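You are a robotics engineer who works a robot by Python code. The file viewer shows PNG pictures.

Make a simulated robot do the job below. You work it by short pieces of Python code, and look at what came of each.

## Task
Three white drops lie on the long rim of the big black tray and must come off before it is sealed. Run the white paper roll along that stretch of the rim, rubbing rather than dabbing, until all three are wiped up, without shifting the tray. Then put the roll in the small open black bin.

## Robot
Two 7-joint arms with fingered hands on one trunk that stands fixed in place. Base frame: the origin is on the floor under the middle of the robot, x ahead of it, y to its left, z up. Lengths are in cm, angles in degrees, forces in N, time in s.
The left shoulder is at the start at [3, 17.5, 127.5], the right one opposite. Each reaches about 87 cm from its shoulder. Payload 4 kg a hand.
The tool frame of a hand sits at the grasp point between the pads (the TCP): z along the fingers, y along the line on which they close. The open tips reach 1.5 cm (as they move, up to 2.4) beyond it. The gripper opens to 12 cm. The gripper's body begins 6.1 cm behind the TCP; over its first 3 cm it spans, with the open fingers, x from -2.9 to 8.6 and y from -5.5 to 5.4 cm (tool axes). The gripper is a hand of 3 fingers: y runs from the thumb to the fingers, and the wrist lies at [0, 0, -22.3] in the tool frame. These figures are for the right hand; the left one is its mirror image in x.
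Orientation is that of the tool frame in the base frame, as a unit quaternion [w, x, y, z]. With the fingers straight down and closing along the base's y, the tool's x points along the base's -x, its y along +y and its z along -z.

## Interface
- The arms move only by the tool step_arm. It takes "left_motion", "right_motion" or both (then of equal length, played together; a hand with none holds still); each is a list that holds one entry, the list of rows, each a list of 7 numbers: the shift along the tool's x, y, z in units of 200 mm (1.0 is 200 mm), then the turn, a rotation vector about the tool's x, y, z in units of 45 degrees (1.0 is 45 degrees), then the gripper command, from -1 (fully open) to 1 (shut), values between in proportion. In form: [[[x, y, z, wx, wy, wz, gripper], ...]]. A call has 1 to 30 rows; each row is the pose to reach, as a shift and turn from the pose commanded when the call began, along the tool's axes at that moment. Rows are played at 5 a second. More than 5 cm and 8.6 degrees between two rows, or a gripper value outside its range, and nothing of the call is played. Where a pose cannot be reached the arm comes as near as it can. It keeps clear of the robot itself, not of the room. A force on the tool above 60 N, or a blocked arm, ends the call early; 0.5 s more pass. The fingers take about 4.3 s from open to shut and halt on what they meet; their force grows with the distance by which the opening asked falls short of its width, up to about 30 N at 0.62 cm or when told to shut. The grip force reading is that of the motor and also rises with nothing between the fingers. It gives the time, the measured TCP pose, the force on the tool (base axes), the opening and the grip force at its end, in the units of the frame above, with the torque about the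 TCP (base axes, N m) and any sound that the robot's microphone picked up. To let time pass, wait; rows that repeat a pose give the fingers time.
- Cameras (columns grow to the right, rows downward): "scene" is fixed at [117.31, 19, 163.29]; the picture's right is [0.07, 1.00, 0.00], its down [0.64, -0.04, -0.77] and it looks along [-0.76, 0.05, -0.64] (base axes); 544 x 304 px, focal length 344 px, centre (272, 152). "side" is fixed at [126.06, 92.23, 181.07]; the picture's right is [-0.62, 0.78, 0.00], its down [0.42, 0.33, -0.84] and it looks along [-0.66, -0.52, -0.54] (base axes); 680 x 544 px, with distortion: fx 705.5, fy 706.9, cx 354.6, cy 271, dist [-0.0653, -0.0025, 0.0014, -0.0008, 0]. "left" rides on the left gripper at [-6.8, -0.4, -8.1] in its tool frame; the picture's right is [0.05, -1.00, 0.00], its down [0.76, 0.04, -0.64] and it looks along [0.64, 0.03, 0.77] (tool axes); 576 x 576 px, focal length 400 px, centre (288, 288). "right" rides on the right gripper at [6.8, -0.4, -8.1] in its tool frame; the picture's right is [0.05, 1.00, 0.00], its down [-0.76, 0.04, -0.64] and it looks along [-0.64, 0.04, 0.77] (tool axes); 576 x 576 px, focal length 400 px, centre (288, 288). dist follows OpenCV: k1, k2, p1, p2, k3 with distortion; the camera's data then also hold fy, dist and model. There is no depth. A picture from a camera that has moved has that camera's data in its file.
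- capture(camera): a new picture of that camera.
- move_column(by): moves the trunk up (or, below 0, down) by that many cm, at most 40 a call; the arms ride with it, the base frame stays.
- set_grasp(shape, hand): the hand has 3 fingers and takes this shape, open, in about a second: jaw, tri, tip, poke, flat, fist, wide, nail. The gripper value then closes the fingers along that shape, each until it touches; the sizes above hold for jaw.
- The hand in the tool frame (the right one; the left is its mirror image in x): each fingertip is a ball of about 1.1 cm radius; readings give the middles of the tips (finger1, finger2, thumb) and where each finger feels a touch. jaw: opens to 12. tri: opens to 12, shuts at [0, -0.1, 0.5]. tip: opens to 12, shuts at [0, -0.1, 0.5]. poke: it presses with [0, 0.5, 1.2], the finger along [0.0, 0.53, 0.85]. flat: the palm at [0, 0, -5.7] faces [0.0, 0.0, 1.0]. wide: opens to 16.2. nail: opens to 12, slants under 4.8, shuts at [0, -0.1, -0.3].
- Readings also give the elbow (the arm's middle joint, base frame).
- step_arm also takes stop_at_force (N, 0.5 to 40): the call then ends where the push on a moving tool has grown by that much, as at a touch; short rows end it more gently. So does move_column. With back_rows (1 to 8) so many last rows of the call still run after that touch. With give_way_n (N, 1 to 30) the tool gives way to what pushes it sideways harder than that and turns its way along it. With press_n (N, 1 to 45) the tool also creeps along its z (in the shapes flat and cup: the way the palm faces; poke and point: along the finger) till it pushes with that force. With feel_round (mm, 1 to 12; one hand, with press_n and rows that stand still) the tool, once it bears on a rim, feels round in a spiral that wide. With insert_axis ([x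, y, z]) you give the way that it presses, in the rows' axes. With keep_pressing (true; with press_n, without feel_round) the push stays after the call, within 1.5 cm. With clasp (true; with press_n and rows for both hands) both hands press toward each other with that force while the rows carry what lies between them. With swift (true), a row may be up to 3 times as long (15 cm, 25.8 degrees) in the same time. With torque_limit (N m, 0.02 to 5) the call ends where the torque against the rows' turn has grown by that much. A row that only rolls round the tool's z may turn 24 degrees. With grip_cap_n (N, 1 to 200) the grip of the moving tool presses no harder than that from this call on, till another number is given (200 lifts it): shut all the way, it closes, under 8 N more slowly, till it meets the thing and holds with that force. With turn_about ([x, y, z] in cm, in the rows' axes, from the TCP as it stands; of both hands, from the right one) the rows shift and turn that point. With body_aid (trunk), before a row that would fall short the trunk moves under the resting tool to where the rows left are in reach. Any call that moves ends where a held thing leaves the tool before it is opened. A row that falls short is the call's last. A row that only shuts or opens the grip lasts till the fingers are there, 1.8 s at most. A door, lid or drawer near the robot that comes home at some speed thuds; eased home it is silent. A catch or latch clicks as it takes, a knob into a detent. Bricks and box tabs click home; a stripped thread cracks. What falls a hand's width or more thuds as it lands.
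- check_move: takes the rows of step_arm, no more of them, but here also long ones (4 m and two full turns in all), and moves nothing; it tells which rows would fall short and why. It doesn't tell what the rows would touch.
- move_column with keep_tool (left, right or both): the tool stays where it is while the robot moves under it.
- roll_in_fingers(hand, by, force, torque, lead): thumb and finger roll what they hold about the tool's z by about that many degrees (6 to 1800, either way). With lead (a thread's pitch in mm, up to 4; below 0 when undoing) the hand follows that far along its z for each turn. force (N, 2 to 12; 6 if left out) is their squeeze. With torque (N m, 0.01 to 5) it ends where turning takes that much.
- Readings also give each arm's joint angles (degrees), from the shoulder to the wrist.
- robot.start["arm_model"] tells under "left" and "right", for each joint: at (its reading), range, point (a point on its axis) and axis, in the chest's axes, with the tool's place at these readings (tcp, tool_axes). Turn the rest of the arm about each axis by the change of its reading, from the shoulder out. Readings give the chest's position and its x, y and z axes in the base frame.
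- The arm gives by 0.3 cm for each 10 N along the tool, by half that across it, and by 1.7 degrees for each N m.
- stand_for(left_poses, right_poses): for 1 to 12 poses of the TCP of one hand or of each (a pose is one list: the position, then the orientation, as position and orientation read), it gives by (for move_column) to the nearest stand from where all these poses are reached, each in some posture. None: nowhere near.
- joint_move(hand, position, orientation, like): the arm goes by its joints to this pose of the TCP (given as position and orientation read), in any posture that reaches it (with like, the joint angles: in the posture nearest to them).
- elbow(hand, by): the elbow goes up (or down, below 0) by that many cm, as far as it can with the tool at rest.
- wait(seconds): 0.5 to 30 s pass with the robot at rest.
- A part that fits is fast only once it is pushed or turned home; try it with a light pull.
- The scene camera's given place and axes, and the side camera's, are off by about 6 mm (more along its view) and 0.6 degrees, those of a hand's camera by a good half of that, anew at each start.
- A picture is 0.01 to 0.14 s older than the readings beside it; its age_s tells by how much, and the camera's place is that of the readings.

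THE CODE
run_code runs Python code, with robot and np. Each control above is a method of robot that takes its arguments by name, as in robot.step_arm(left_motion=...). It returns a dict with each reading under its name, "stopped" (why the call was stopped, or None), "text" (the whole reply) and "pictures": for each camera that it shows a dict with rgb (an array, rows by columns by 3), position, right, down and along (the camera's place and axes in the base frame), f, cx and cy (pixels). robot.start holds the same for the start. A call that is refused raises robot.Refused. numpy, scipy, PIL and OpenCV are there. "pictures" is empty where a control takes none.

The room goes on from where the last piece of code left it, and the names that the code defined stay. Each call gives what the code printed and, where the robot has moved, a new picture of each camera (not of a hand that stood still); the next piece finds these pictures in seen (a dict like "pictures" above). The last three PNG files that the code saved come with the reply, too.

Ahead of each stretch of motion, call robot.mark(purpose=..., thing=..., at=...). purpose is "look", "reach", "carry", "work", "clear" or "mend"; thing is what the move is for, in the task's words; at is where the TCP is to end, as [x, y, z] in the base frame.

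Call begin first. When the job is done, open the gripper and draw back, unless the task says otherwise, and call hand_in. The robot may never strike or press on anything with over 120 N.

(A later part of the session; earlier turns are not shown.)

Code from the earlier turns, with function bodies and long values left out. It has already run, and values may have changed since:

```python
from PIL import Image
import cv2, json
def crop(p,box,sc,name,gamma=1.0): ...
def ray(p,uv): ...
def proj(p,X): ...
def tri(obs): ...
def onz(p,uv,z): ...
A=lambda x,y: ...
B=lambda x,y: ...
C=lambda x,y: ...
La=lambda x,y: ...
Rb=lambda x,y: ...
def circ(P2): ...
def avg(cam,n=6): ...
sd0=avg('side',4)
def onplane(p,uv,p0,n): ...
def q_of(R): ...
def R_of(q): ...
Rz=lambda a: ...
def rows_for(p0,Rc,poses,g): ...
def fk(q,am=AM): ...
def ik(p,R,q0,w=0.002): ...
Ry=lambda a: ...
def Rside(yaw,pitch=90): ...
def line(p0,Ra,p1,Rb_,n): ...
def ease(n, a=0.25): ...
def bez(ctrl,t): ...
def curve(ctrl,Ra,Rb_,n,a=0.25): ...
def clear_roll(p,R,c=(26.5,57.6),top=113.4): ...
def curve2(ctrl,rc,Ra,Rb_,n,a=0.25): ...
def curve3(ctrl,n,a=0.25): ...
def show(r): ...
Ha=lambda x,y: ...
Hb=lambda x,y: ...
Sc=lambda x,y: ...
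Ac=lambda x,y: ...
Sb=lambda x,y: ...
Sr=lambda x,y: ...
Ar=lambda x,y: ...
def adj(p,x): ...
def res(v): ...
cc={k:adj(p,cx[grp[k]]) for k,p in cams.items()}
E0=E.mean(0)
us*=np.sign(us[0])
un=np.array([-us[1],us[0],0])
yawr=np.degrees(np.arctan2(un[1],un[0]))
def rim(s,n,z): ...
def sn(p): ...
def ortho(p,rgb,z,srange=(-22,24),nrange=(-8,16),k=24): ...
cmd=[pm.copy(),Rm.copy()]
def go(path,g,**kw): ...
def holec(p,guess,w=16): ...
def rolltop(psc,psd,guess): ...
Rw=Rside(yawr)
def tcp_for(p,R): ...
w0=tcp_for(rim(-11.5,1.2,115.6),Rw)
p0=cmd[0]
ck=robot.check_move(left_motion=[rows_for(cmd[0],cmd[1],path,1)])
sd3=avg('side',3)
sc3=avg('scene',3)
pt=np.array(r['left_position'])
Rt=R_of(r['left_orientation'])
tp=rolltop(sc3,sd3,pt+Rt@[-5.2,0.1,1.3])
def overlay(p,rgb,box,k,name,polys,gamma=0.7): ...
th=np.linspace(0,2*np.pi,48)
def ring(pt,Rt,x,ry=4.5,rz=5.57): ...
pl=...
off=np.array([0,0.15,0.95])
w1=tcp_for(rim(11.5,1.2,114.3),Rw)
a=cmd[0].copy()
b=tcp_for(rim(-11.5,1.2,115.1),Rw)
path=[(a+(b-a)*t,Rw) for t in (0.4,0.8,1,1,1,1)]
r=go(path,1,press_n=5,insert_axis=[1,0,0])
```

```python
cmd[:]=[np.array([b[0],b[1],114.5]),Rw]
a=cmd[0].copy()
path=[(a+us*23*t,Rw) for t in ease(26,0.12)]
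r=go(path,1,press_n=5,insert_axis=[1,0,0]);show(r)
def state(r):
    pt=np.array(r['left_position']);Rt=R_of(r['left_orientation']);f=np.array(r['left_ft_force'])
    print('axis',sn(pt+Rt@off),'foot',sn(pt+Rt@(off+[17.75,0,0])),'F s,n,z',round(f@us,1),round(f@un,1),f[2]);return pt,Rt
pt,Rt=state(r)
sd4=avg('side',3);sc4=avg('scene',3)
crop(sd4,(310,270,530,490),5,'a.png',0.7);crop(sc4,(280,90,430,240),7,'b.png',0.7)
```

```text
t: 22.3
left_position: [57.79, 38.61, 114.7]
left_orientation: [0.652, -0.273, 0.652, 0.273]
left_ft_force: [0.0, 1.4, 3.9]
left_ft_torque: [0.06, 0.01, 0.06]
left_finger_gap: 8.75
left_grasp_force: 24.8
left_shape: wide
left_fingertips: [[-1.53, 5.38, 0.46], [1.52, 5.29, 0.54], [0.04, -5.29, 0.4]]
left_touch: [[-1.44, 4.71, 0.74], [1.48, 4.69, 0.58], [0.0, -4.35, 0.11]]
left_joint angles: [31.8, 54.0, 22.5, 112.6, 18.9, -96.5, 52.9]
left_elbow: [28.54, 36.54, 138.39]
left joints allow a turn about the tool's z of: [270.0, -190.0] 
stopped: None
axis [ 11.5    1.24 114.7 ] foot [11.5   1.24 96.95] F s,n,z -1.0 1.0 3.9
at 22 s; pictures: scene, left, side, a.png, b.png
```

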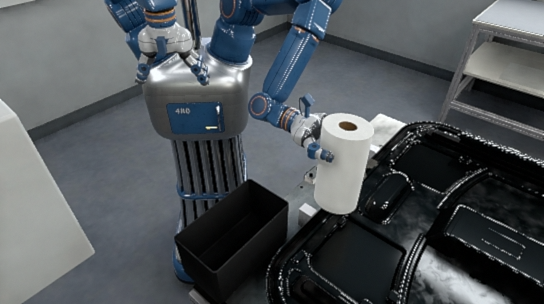

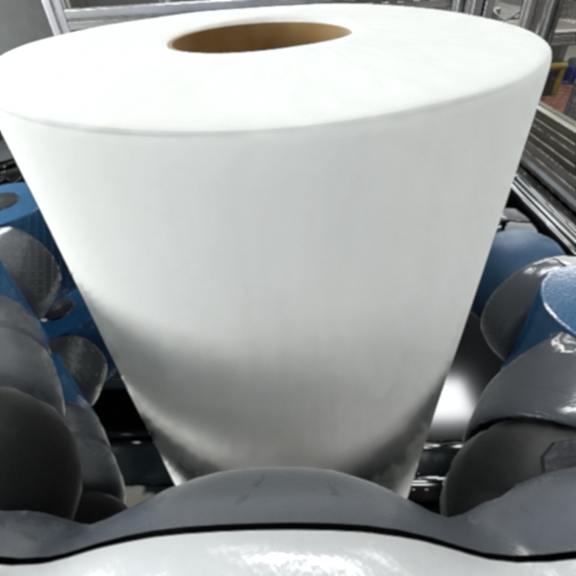

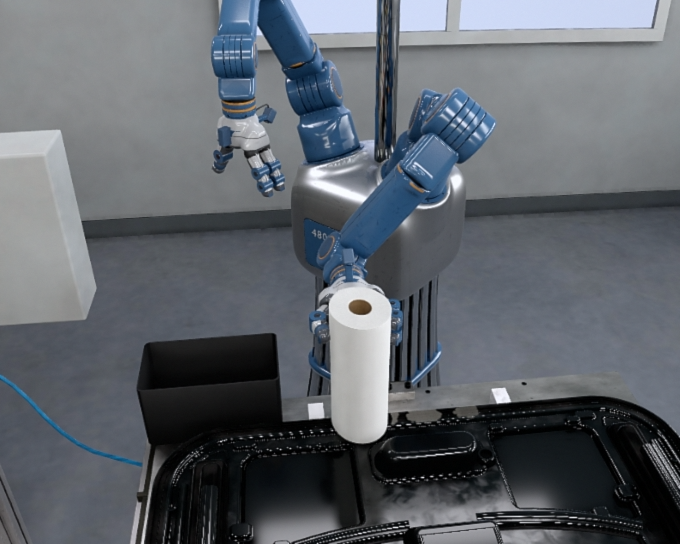

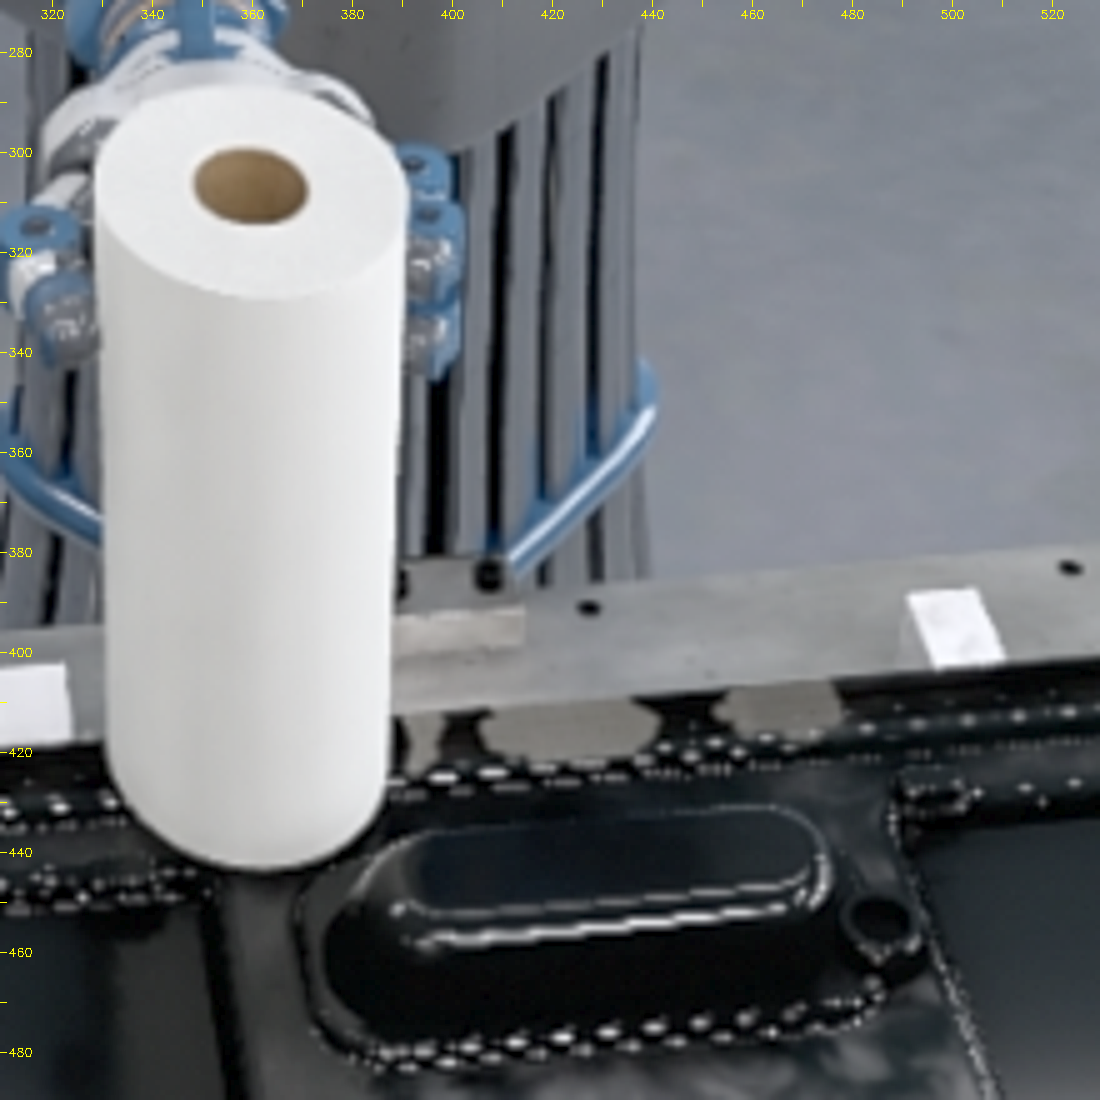

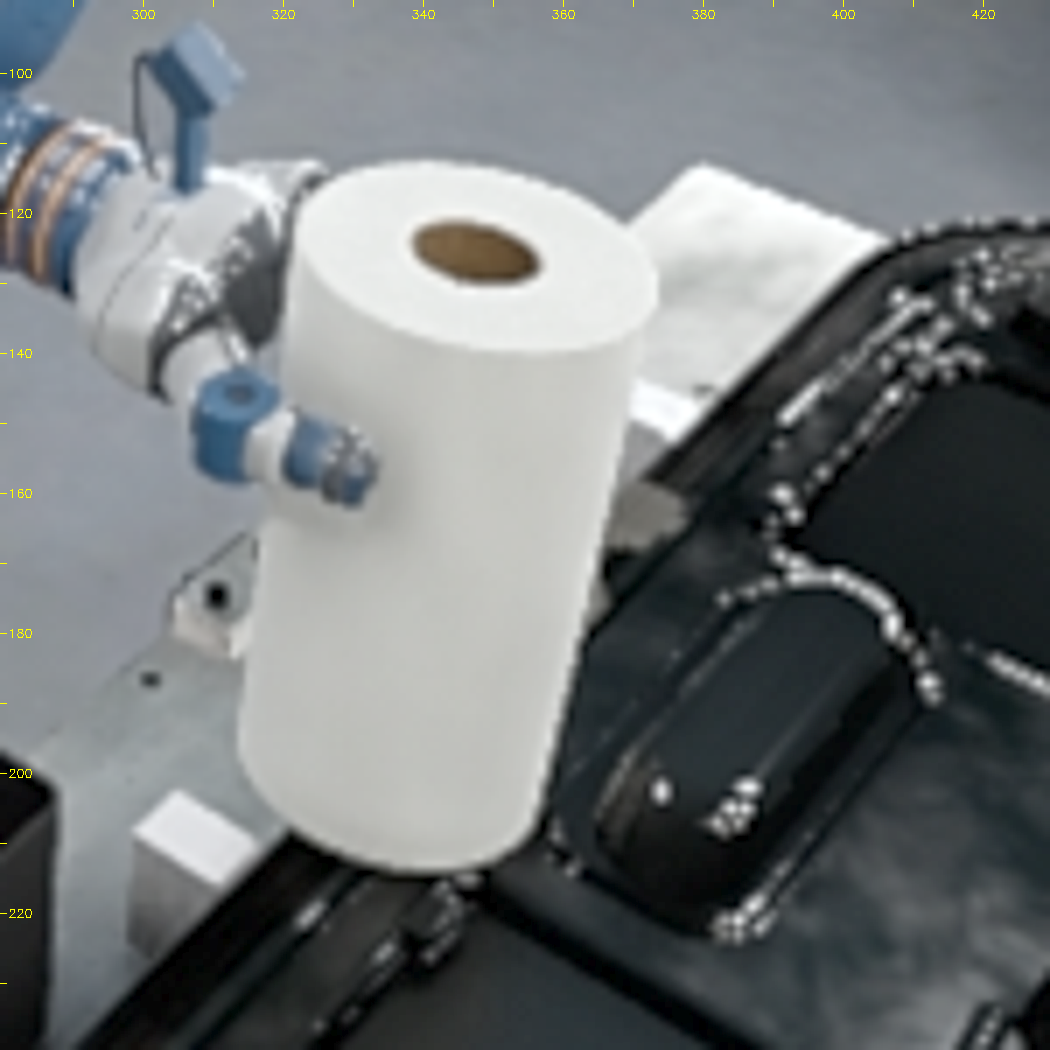

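```python
def stroke(s0,s1,n=22,F=6):
    global r
    z=r['left_position'][2]
    cmd[:]=[tcp_for(rim(s0,1.2,z),Rw),Rw];a=cmd[0].copy()
    path=[(a+us*(s1-s0)*t,Rw) for t in ease(n,0.14)]
    robot.mark(purpose='work',thing='three white drops on the rim of the black tray',at=path[-1][0].round(1).tolist())
    r=go(path,1,press_n=F,insert_axis=[1,0,0]);print(r['t'],r['stopped'],r['left_finger_gap'],r['left_ft_torque']);return state(r)
pt,Rt=stroke(11.5,-11.5)
sd5=r['pictures'].get('side') or robot.capture(camera='side')['pictures']['side']
if r['stopped'] is None: pt,Rt=stroke(-11.5,11.5)
sd6=avg('side',3);sc6=avg('scene',3)
crop(sd5,(310,360,530,490),5,'a.png',0.6);crop(sd6,(310,360,530,490),5,'b.png',0.6);crop(sc6,(280,90,430,240),7,'c.png',0.6)
```

```text
27.2 None 8.74 [0.0, -0.06, -0.01]
axis [-11.4    1.2  114.54] foot [-11.36   1.23  96.79] F s,n,z 1.8 -1.1 5.0
31.9 None 8.67 [0.0, -0.01, -0.02]
axis [ 11.46   1.22 114.68] foot [11.48  1.32 96.93] F s,n,z -1.4 0.6 5.0
at 32 s; pictures: scene, left, side, a.png, b.png, c.png
```

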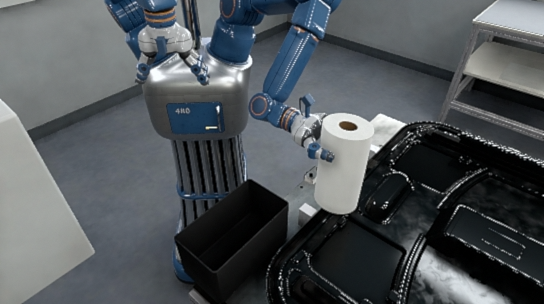

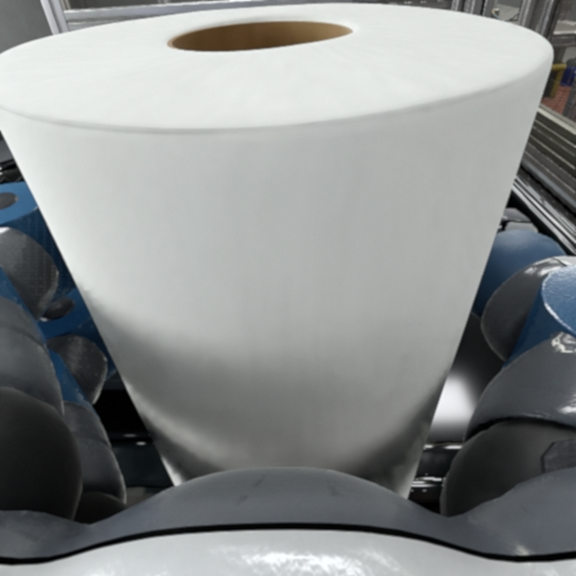

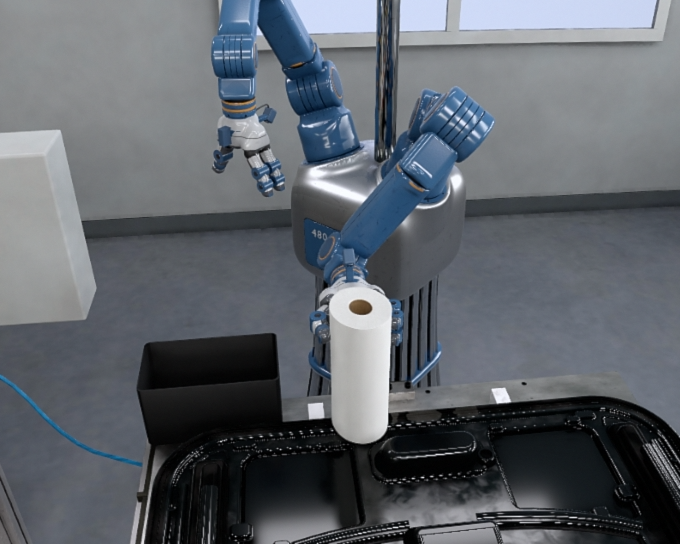

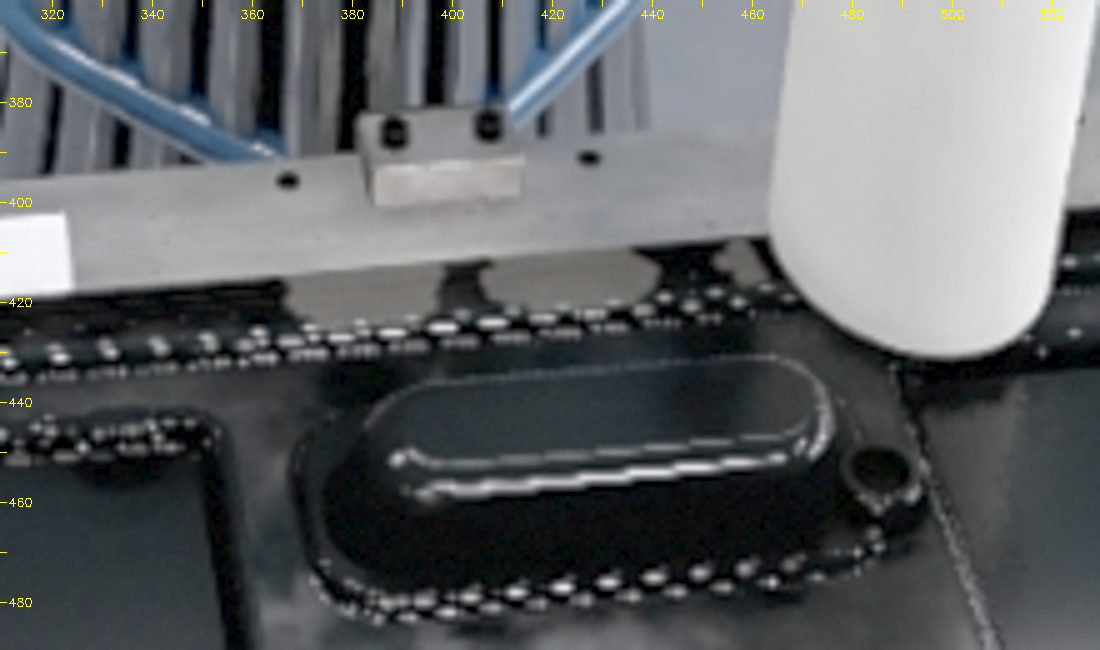

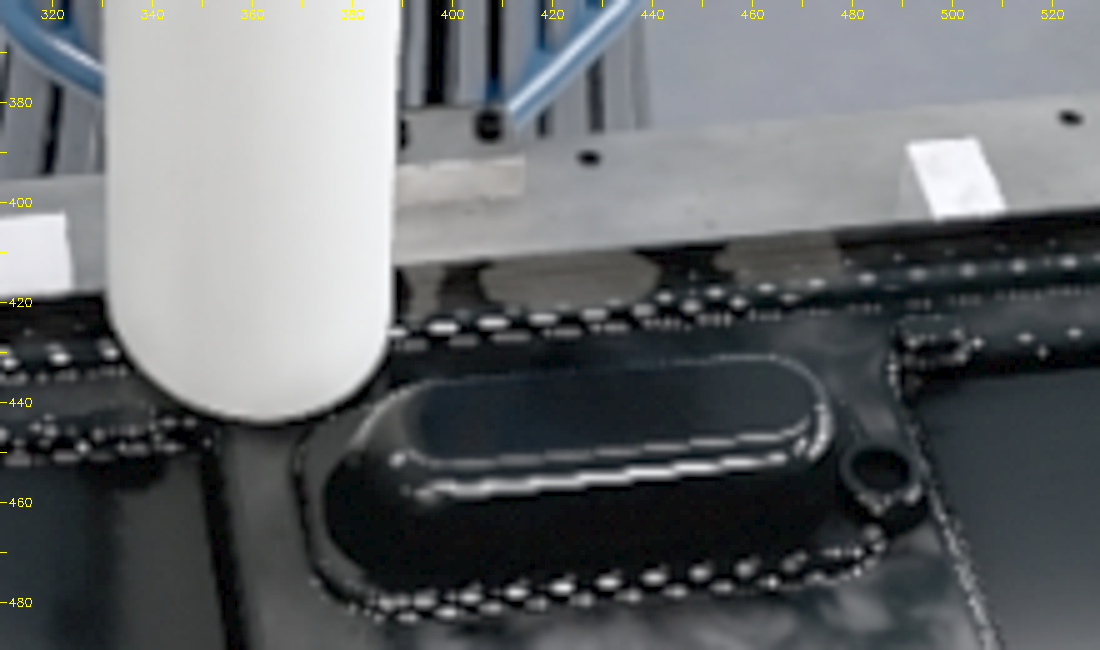

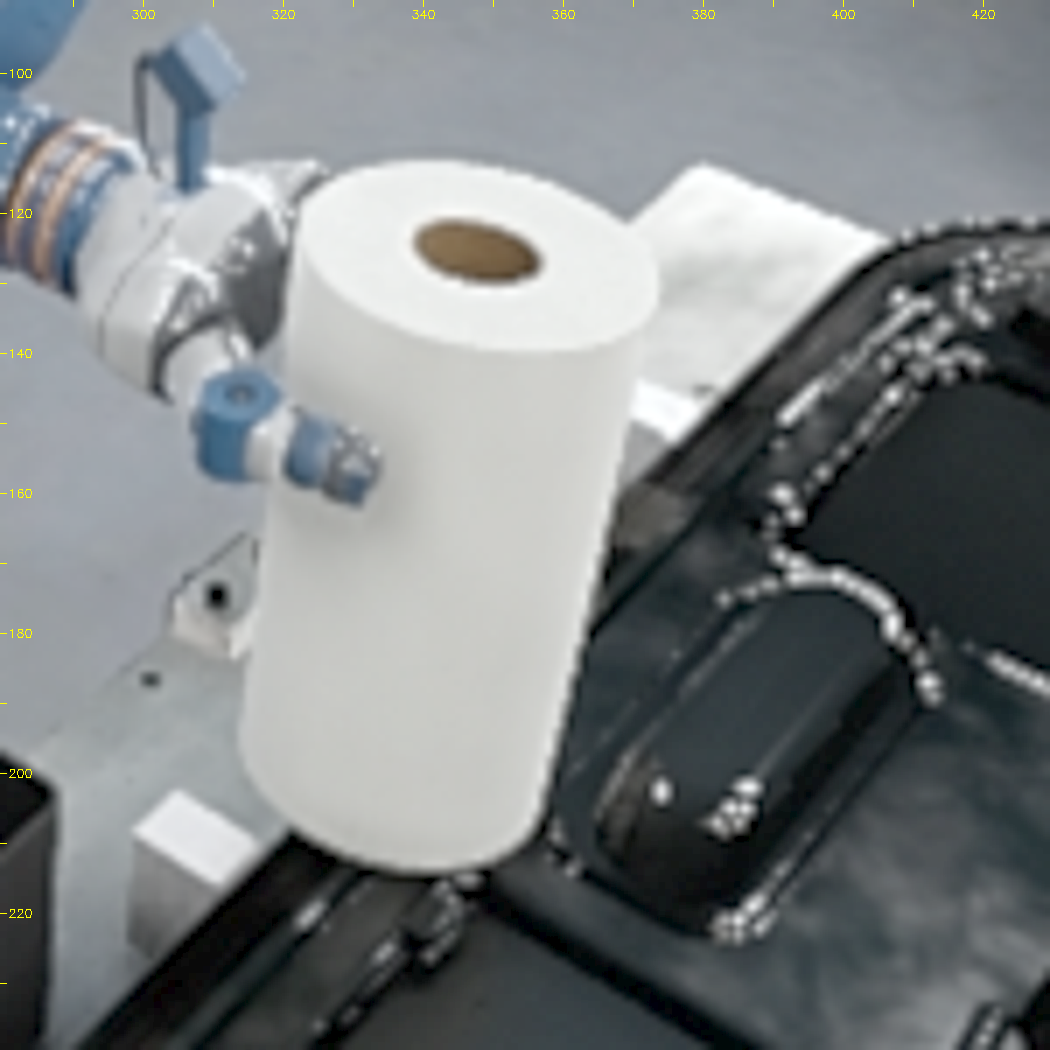

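```python
def prof(p):
    s=np.array([-13,-10.5,-8,-6.7,-5.3,-3.2,-1,0.5,2,4.1,6,7.3,8.8,12,14]);out=[]
    for si in s:
        W=np.array([rim(si+d,n,96.8) for d in (-.2,0,.2) for n in (1.1,1.4,1.7)])
        uv=proj(cc['sd'],W).astype(np.float32)-.5
        out.append(cv2.remap(p['rgb'].mean(2).astype(np.float32),uv[None,:,0],uv[None,:,1],cv2.INTER_LINEAR).mean())
    return np.round(out).astype(int)
pt,Rt=stroke(11.5,-11.5,20,8)
sd7=r['pictures'].get('side') or robot.capture(camera='side')['pictures']['side']
if r['stopped'] is None: pt,Rt=stroke(-11.5,12,20,8)
sd8=avg('side',3);sc8=avg('scene',3)
for p in (sd0,sd4,sd5,sd6,sd7,sd8): print(prof(p))
crop(sd7,(310,360,530,490),5,'a.png',0.5);crop(sd8,(310,360,530,490),5,'b.png',0.5);crop(sc8,(280,90,430,240),7,'c.png',0.6)
```

```text
36.6 None 8.59 [-0.06, -0.08, 0.0]
axis [-11.34   1.22 114.63] foot [-11.27   1.3   96.88] F s,n,z 3.4 -0.2 5.1
41.0 None 8.59 [0.02, -0.05, 0.01]
axis [ 12.01   1.16 114.54] foot [12.    1.32 96.79] F s,n,z -2.8 0.5 7.6
[  5   5 211 209 204   2 207 208 174   7 212 211 199   4   3]
[  5   6  73  71  80   2  85  88  89   4  65 230 212 175 169]
[182 165 165 105  54   1  59  63  65   6  70  69  71   4   3]
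[  5   6  32  30  34   2  39  41  43   4  29 228 212 174 169]
[185 165 165 129  16   1  22  26  26   6  33  30  30   4   3]
[  5   6  11   9   7   2  11  16  15   4  17 195 214 178 168]
at 41 s; pictures: scene, left, side, a.png, b.png, c.png
```

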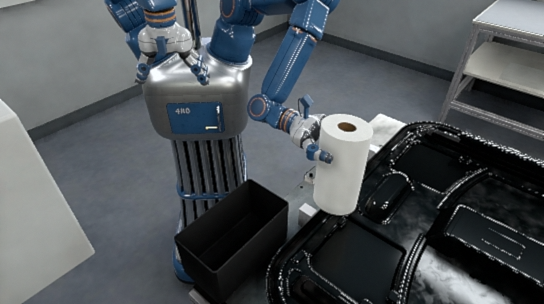

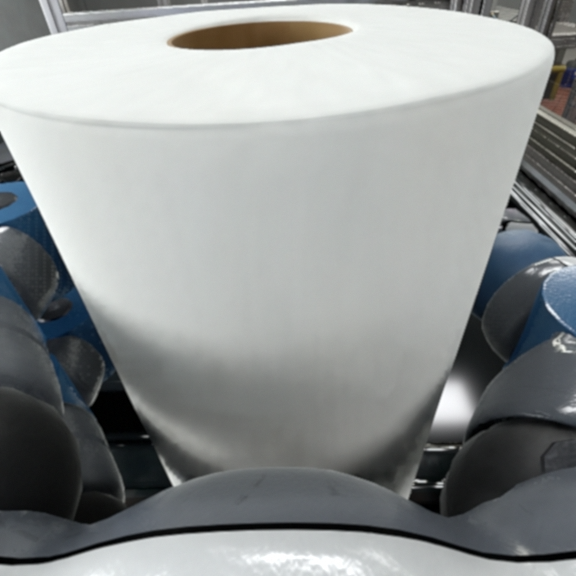

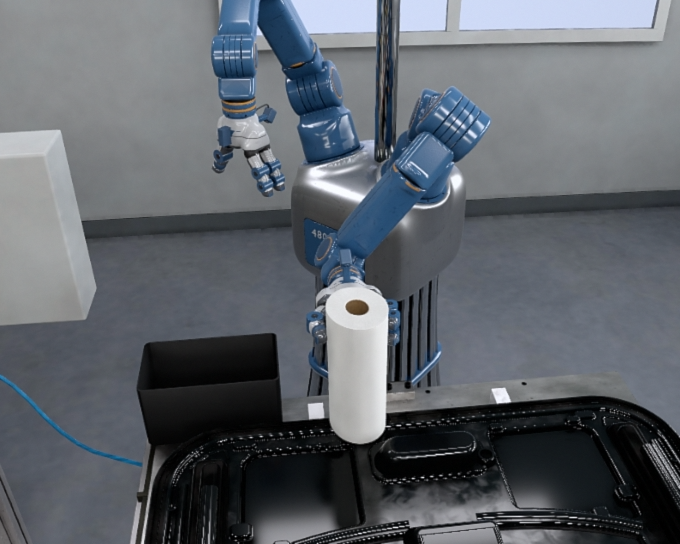

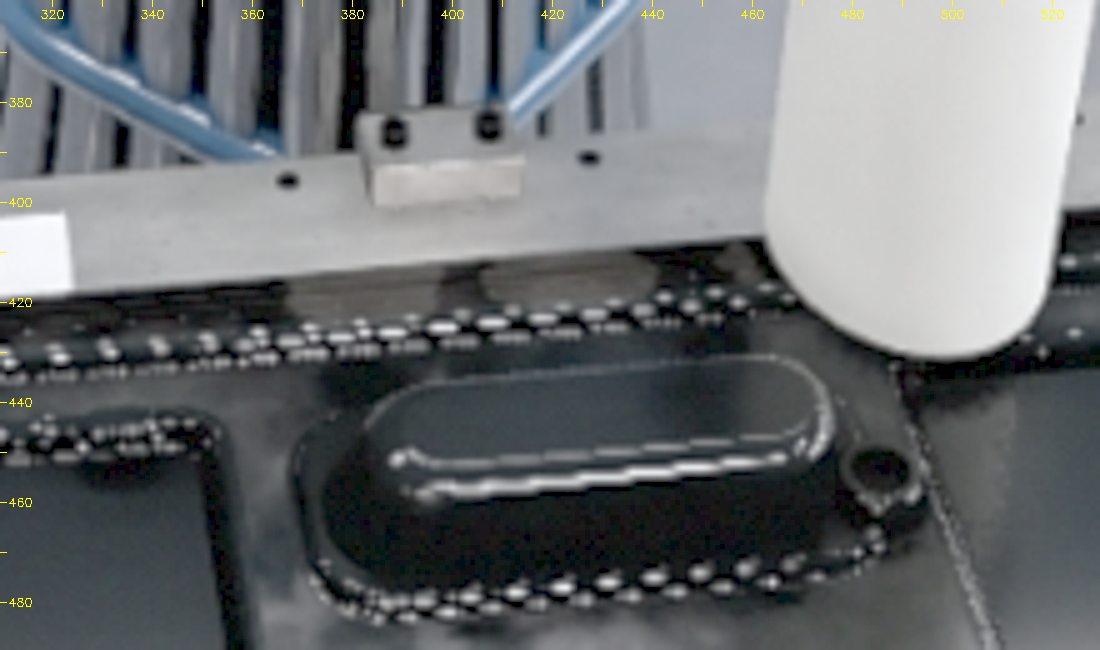

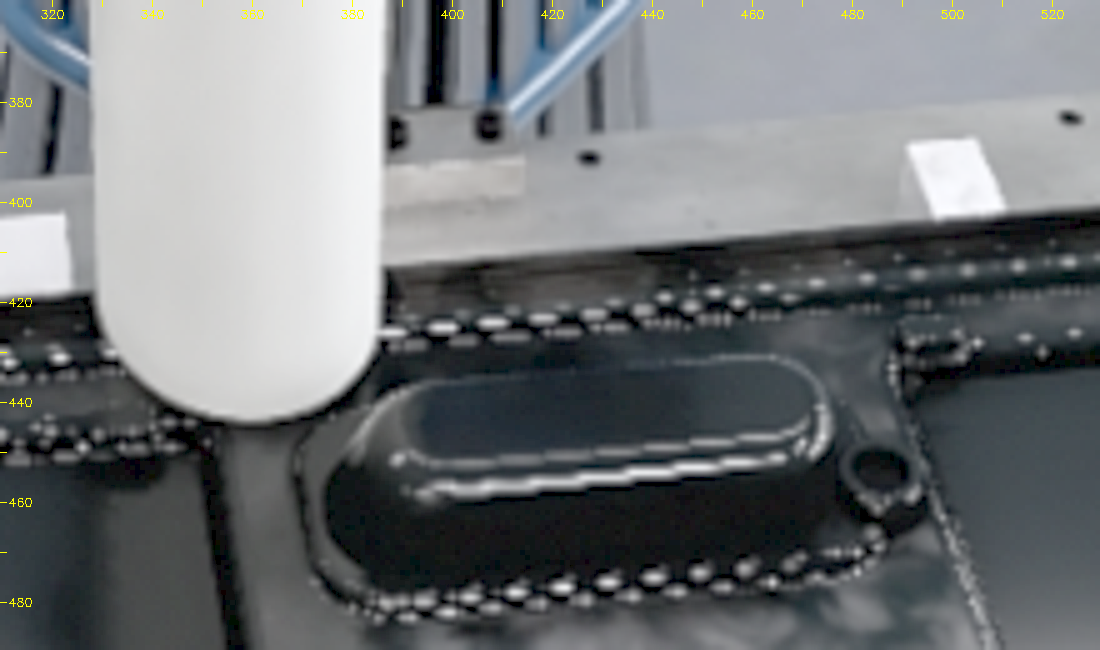

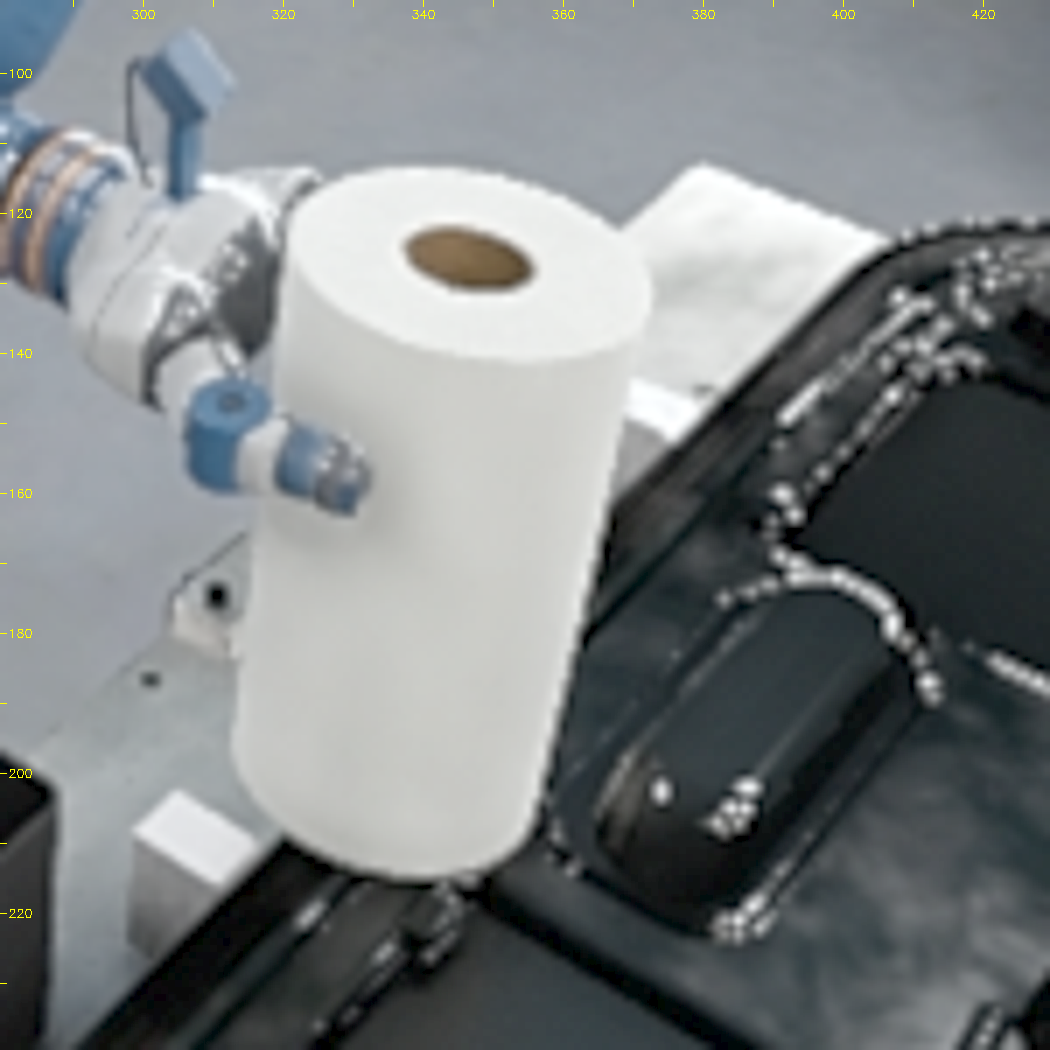

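```python
pt,Rt=stroke(12,-11.5,20,8)
sd9=r['pictures'].get('side') or robot.capture(camera='side')['pictures']['side']
if r['stopped'] is None: pt,Rt=stroke(-11.5,12,20,8)
sd10=avg('side',4);sc10=avg('scene',4)
for p in (sd7,sd8,sd9,sd10): print(prof(p))
crop(sd9,(310,360,530,490),5,'a.png',0.45);crop(sd10,(310,360,530,490),5,'b.png',0.45)
show(r)
```

```text
45.5 None 8.59 [0.06, -0.03, -0.07]
axis [-11.25   1.23 114.52] foot [-11.24   1.33  96.77] F s,n,z 2.3 -0.9 5.4
50.0 None 8.6 [0.07, 0.01, -0.02]
axis [ 11.96   1.21 114.5 ] foot [11.99  1.28 96.75] F s,n,z -2.3 -0.5 6.4
[185 165 165 129  16   1  22  26  26   6  33  30  30   4   3]
[  5   6  11   9   7   2  11  16  15   4  17 195 214 178 168]
[185 165 166 130   3   1   4  10   9   7  15  12  12   4   3]
[  5   6   5   4   3   2   3   6   5   5   9 168 215 180 167]
t: 50.0
left_position: [58.1, 38.27, 114.5]
left_orientation: [0.654, -0.273, 0.651, 0.273]
left_ft_force: [-2.0, 1.3, 6.4]
left_ft_torque: [0.07, 0.01, -0.02]
left_finger_gap: 8.6
left_grasp_force: 24.8
left_shape: wide
left_fingertips: [[-1.45, 5.48, 0.53], [1.57, 5.5, 0.51], [0.03, -5.31, 0.33]]
left_touch: [[-1.53, 4.68, 0.63], [1.45, 4.7, 0.59], [0.04, -4.43, 0.07]]
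left_joint angles: [29.3, 53.8, 19.8, 111.9, 20.3, -96.0, 54.5]
left_elbow: [28.82, 35.63, 138.94]
left joints allow a turn about the tool's z of: [270.0, -190.0] 
stopped: None
at 50 s; pictures: scene, left, side, a.png, b.png
```

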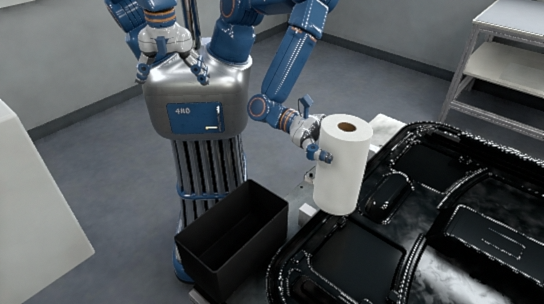

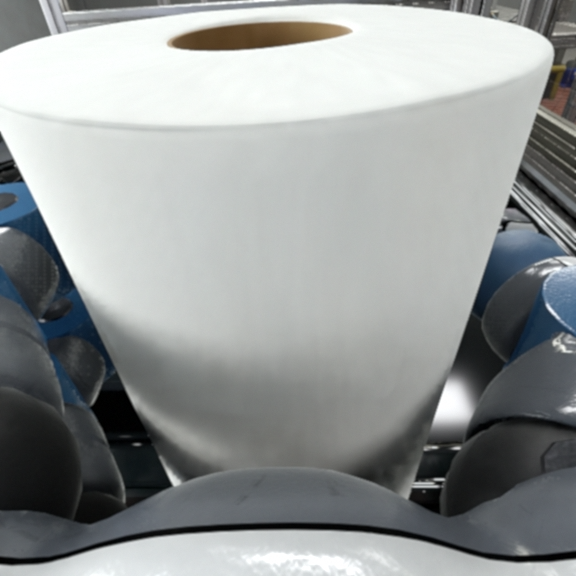

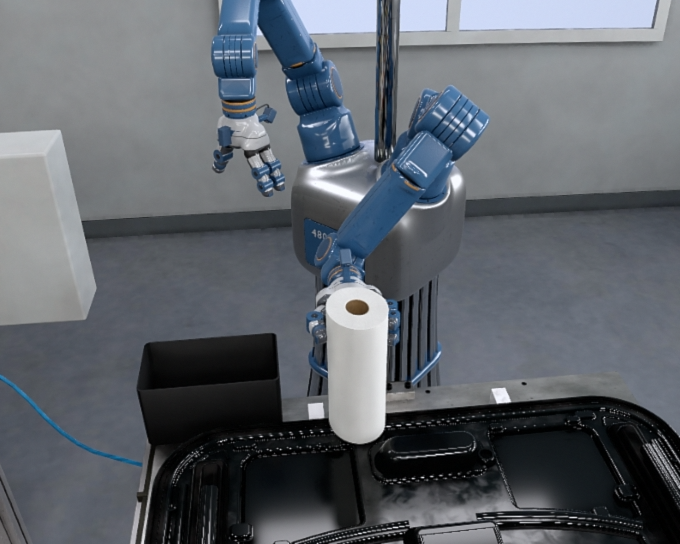

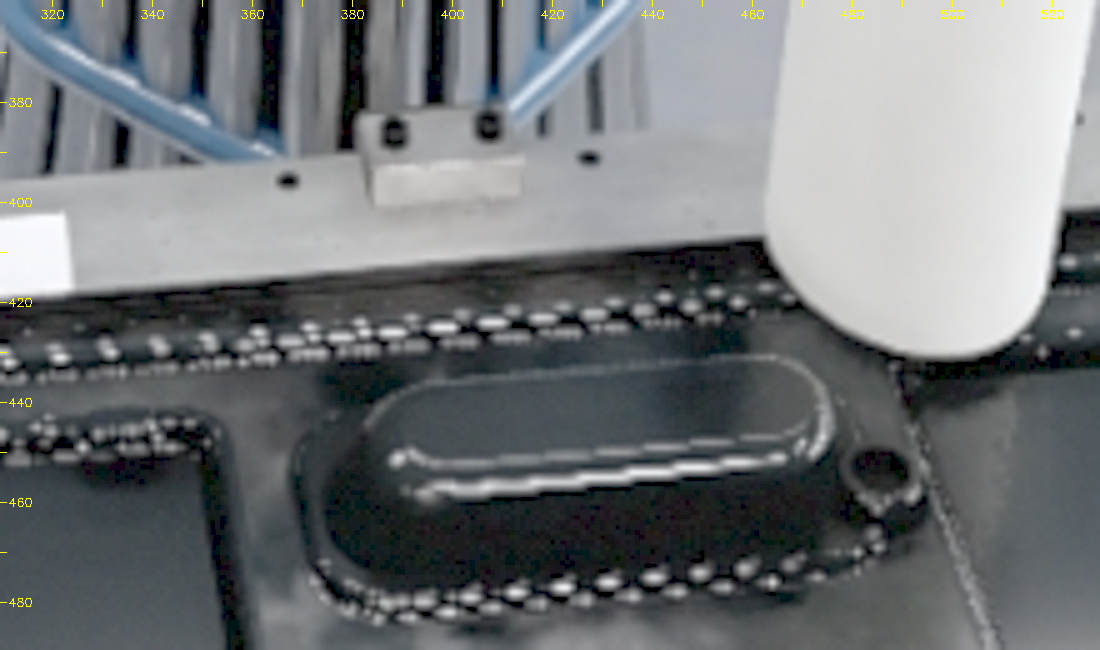

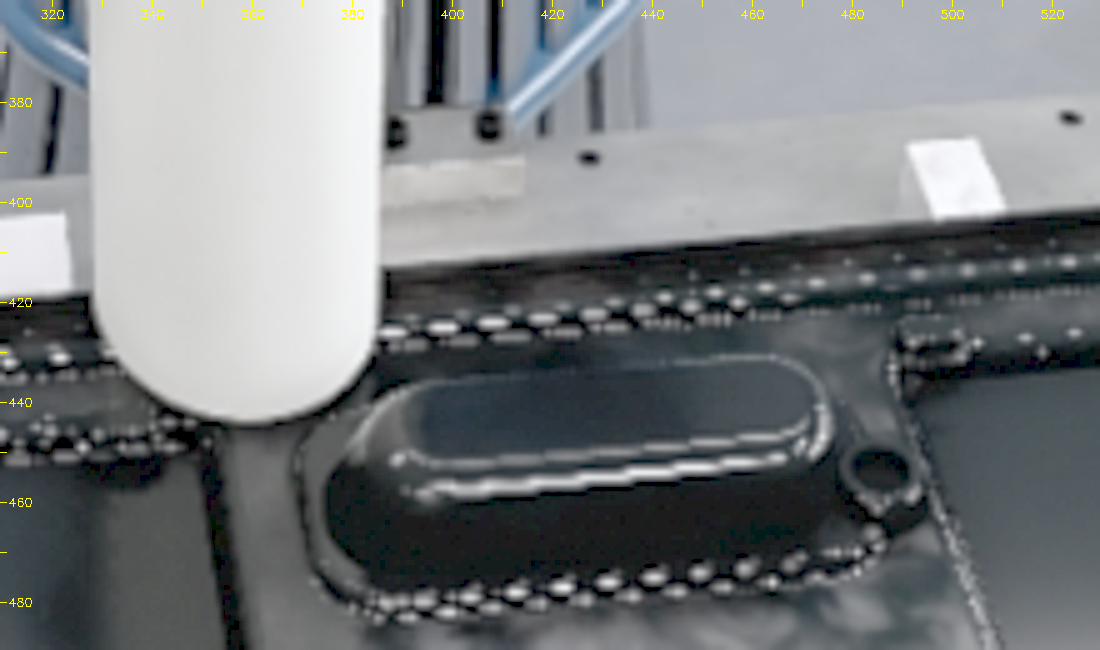

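```python
def avgf(cam,n):
    return np.mean([robot.capture(camera=cam)['pictures'][cam]['rgb'].astype(np.float32) for _ in range(n)],0)
f10=avgf('side',16)
def strip(img,p=None,k=30,mx=22):
    p=p or cc['sd']
    s=np.arange(-18,18,1/k);n=np.arange(4,-1,-1/k)
    Sg,Ng=np.meshgrid(s,n);W=E0+Sg[...,None]*us+Ng[...,None]*un;W[...,2]=96.6
    uv=proj(p,W.reshape(-1,3)).reshape(*Sg.shape,2).astype(np.float32)
    a=cv2.remap(img.astype(np.float32),uv[...,0]-.5,uv[...,1]-.5,cv2.INTER_LINEAR)
    return np.clip(a/mx*255,0,255).astype(np.uint8)
Image.fromarray(np.vstack([strip(x) for x in (sd0['rgb'],sd6['rgb'],sd8['rgb'],sd9['rgb'],f10)])).save('a.png')
```

```text
at 50 s; pictures: a.png
```

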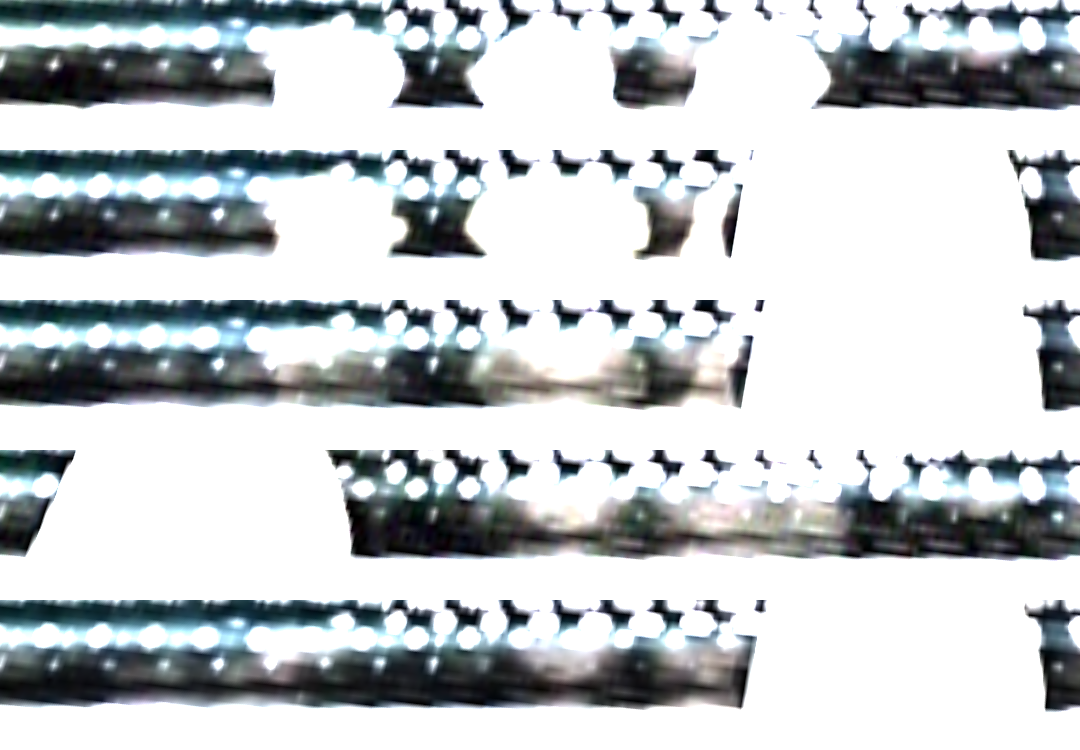

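```python
pt,Rt=stroke(12,-4,15,8)
sd11=r['pictures'].get('side') or robot.capture(camera='side')['pictures']['side']
if r['stopped'] is None: pt,Rt=stroke(-4,12,15,8)
f12=avgf('side',8)
Image.fromarray(np.vstack([strip(x) for x in (sd0['rgb'],sd9['rgb'],f10,sd11['rgb'],f12)])).save('a.png')
print(prof(sd11))
Rr2=avg('right',4)
crop(sc10,(165,170,300,304),8,'b.png',0.55);crop(sd10,(125,320,295,455),6.5,'c.png',0.55)
```

```text
53.3 None 8.59 [0.0, -0.05, -0.01]
axis [ -3.74   1.13 114.56] foot [-3.67  1.24 96.81] F s,n,z 2.4 0.3 6.2
56.7 None 8.6 [0.11, 0.05, 0.02]
axis [ 11.92   1.26 114.6 ] foot [11.89  1.38 96.85] F s,n,z -2.5 -0.1 5.3
[  4   4 223 201 186 167 168 147   3   5   8   5   5   4   3]
at 57 s; pictures: scene, left, side, a.png, b.png, c.png
```

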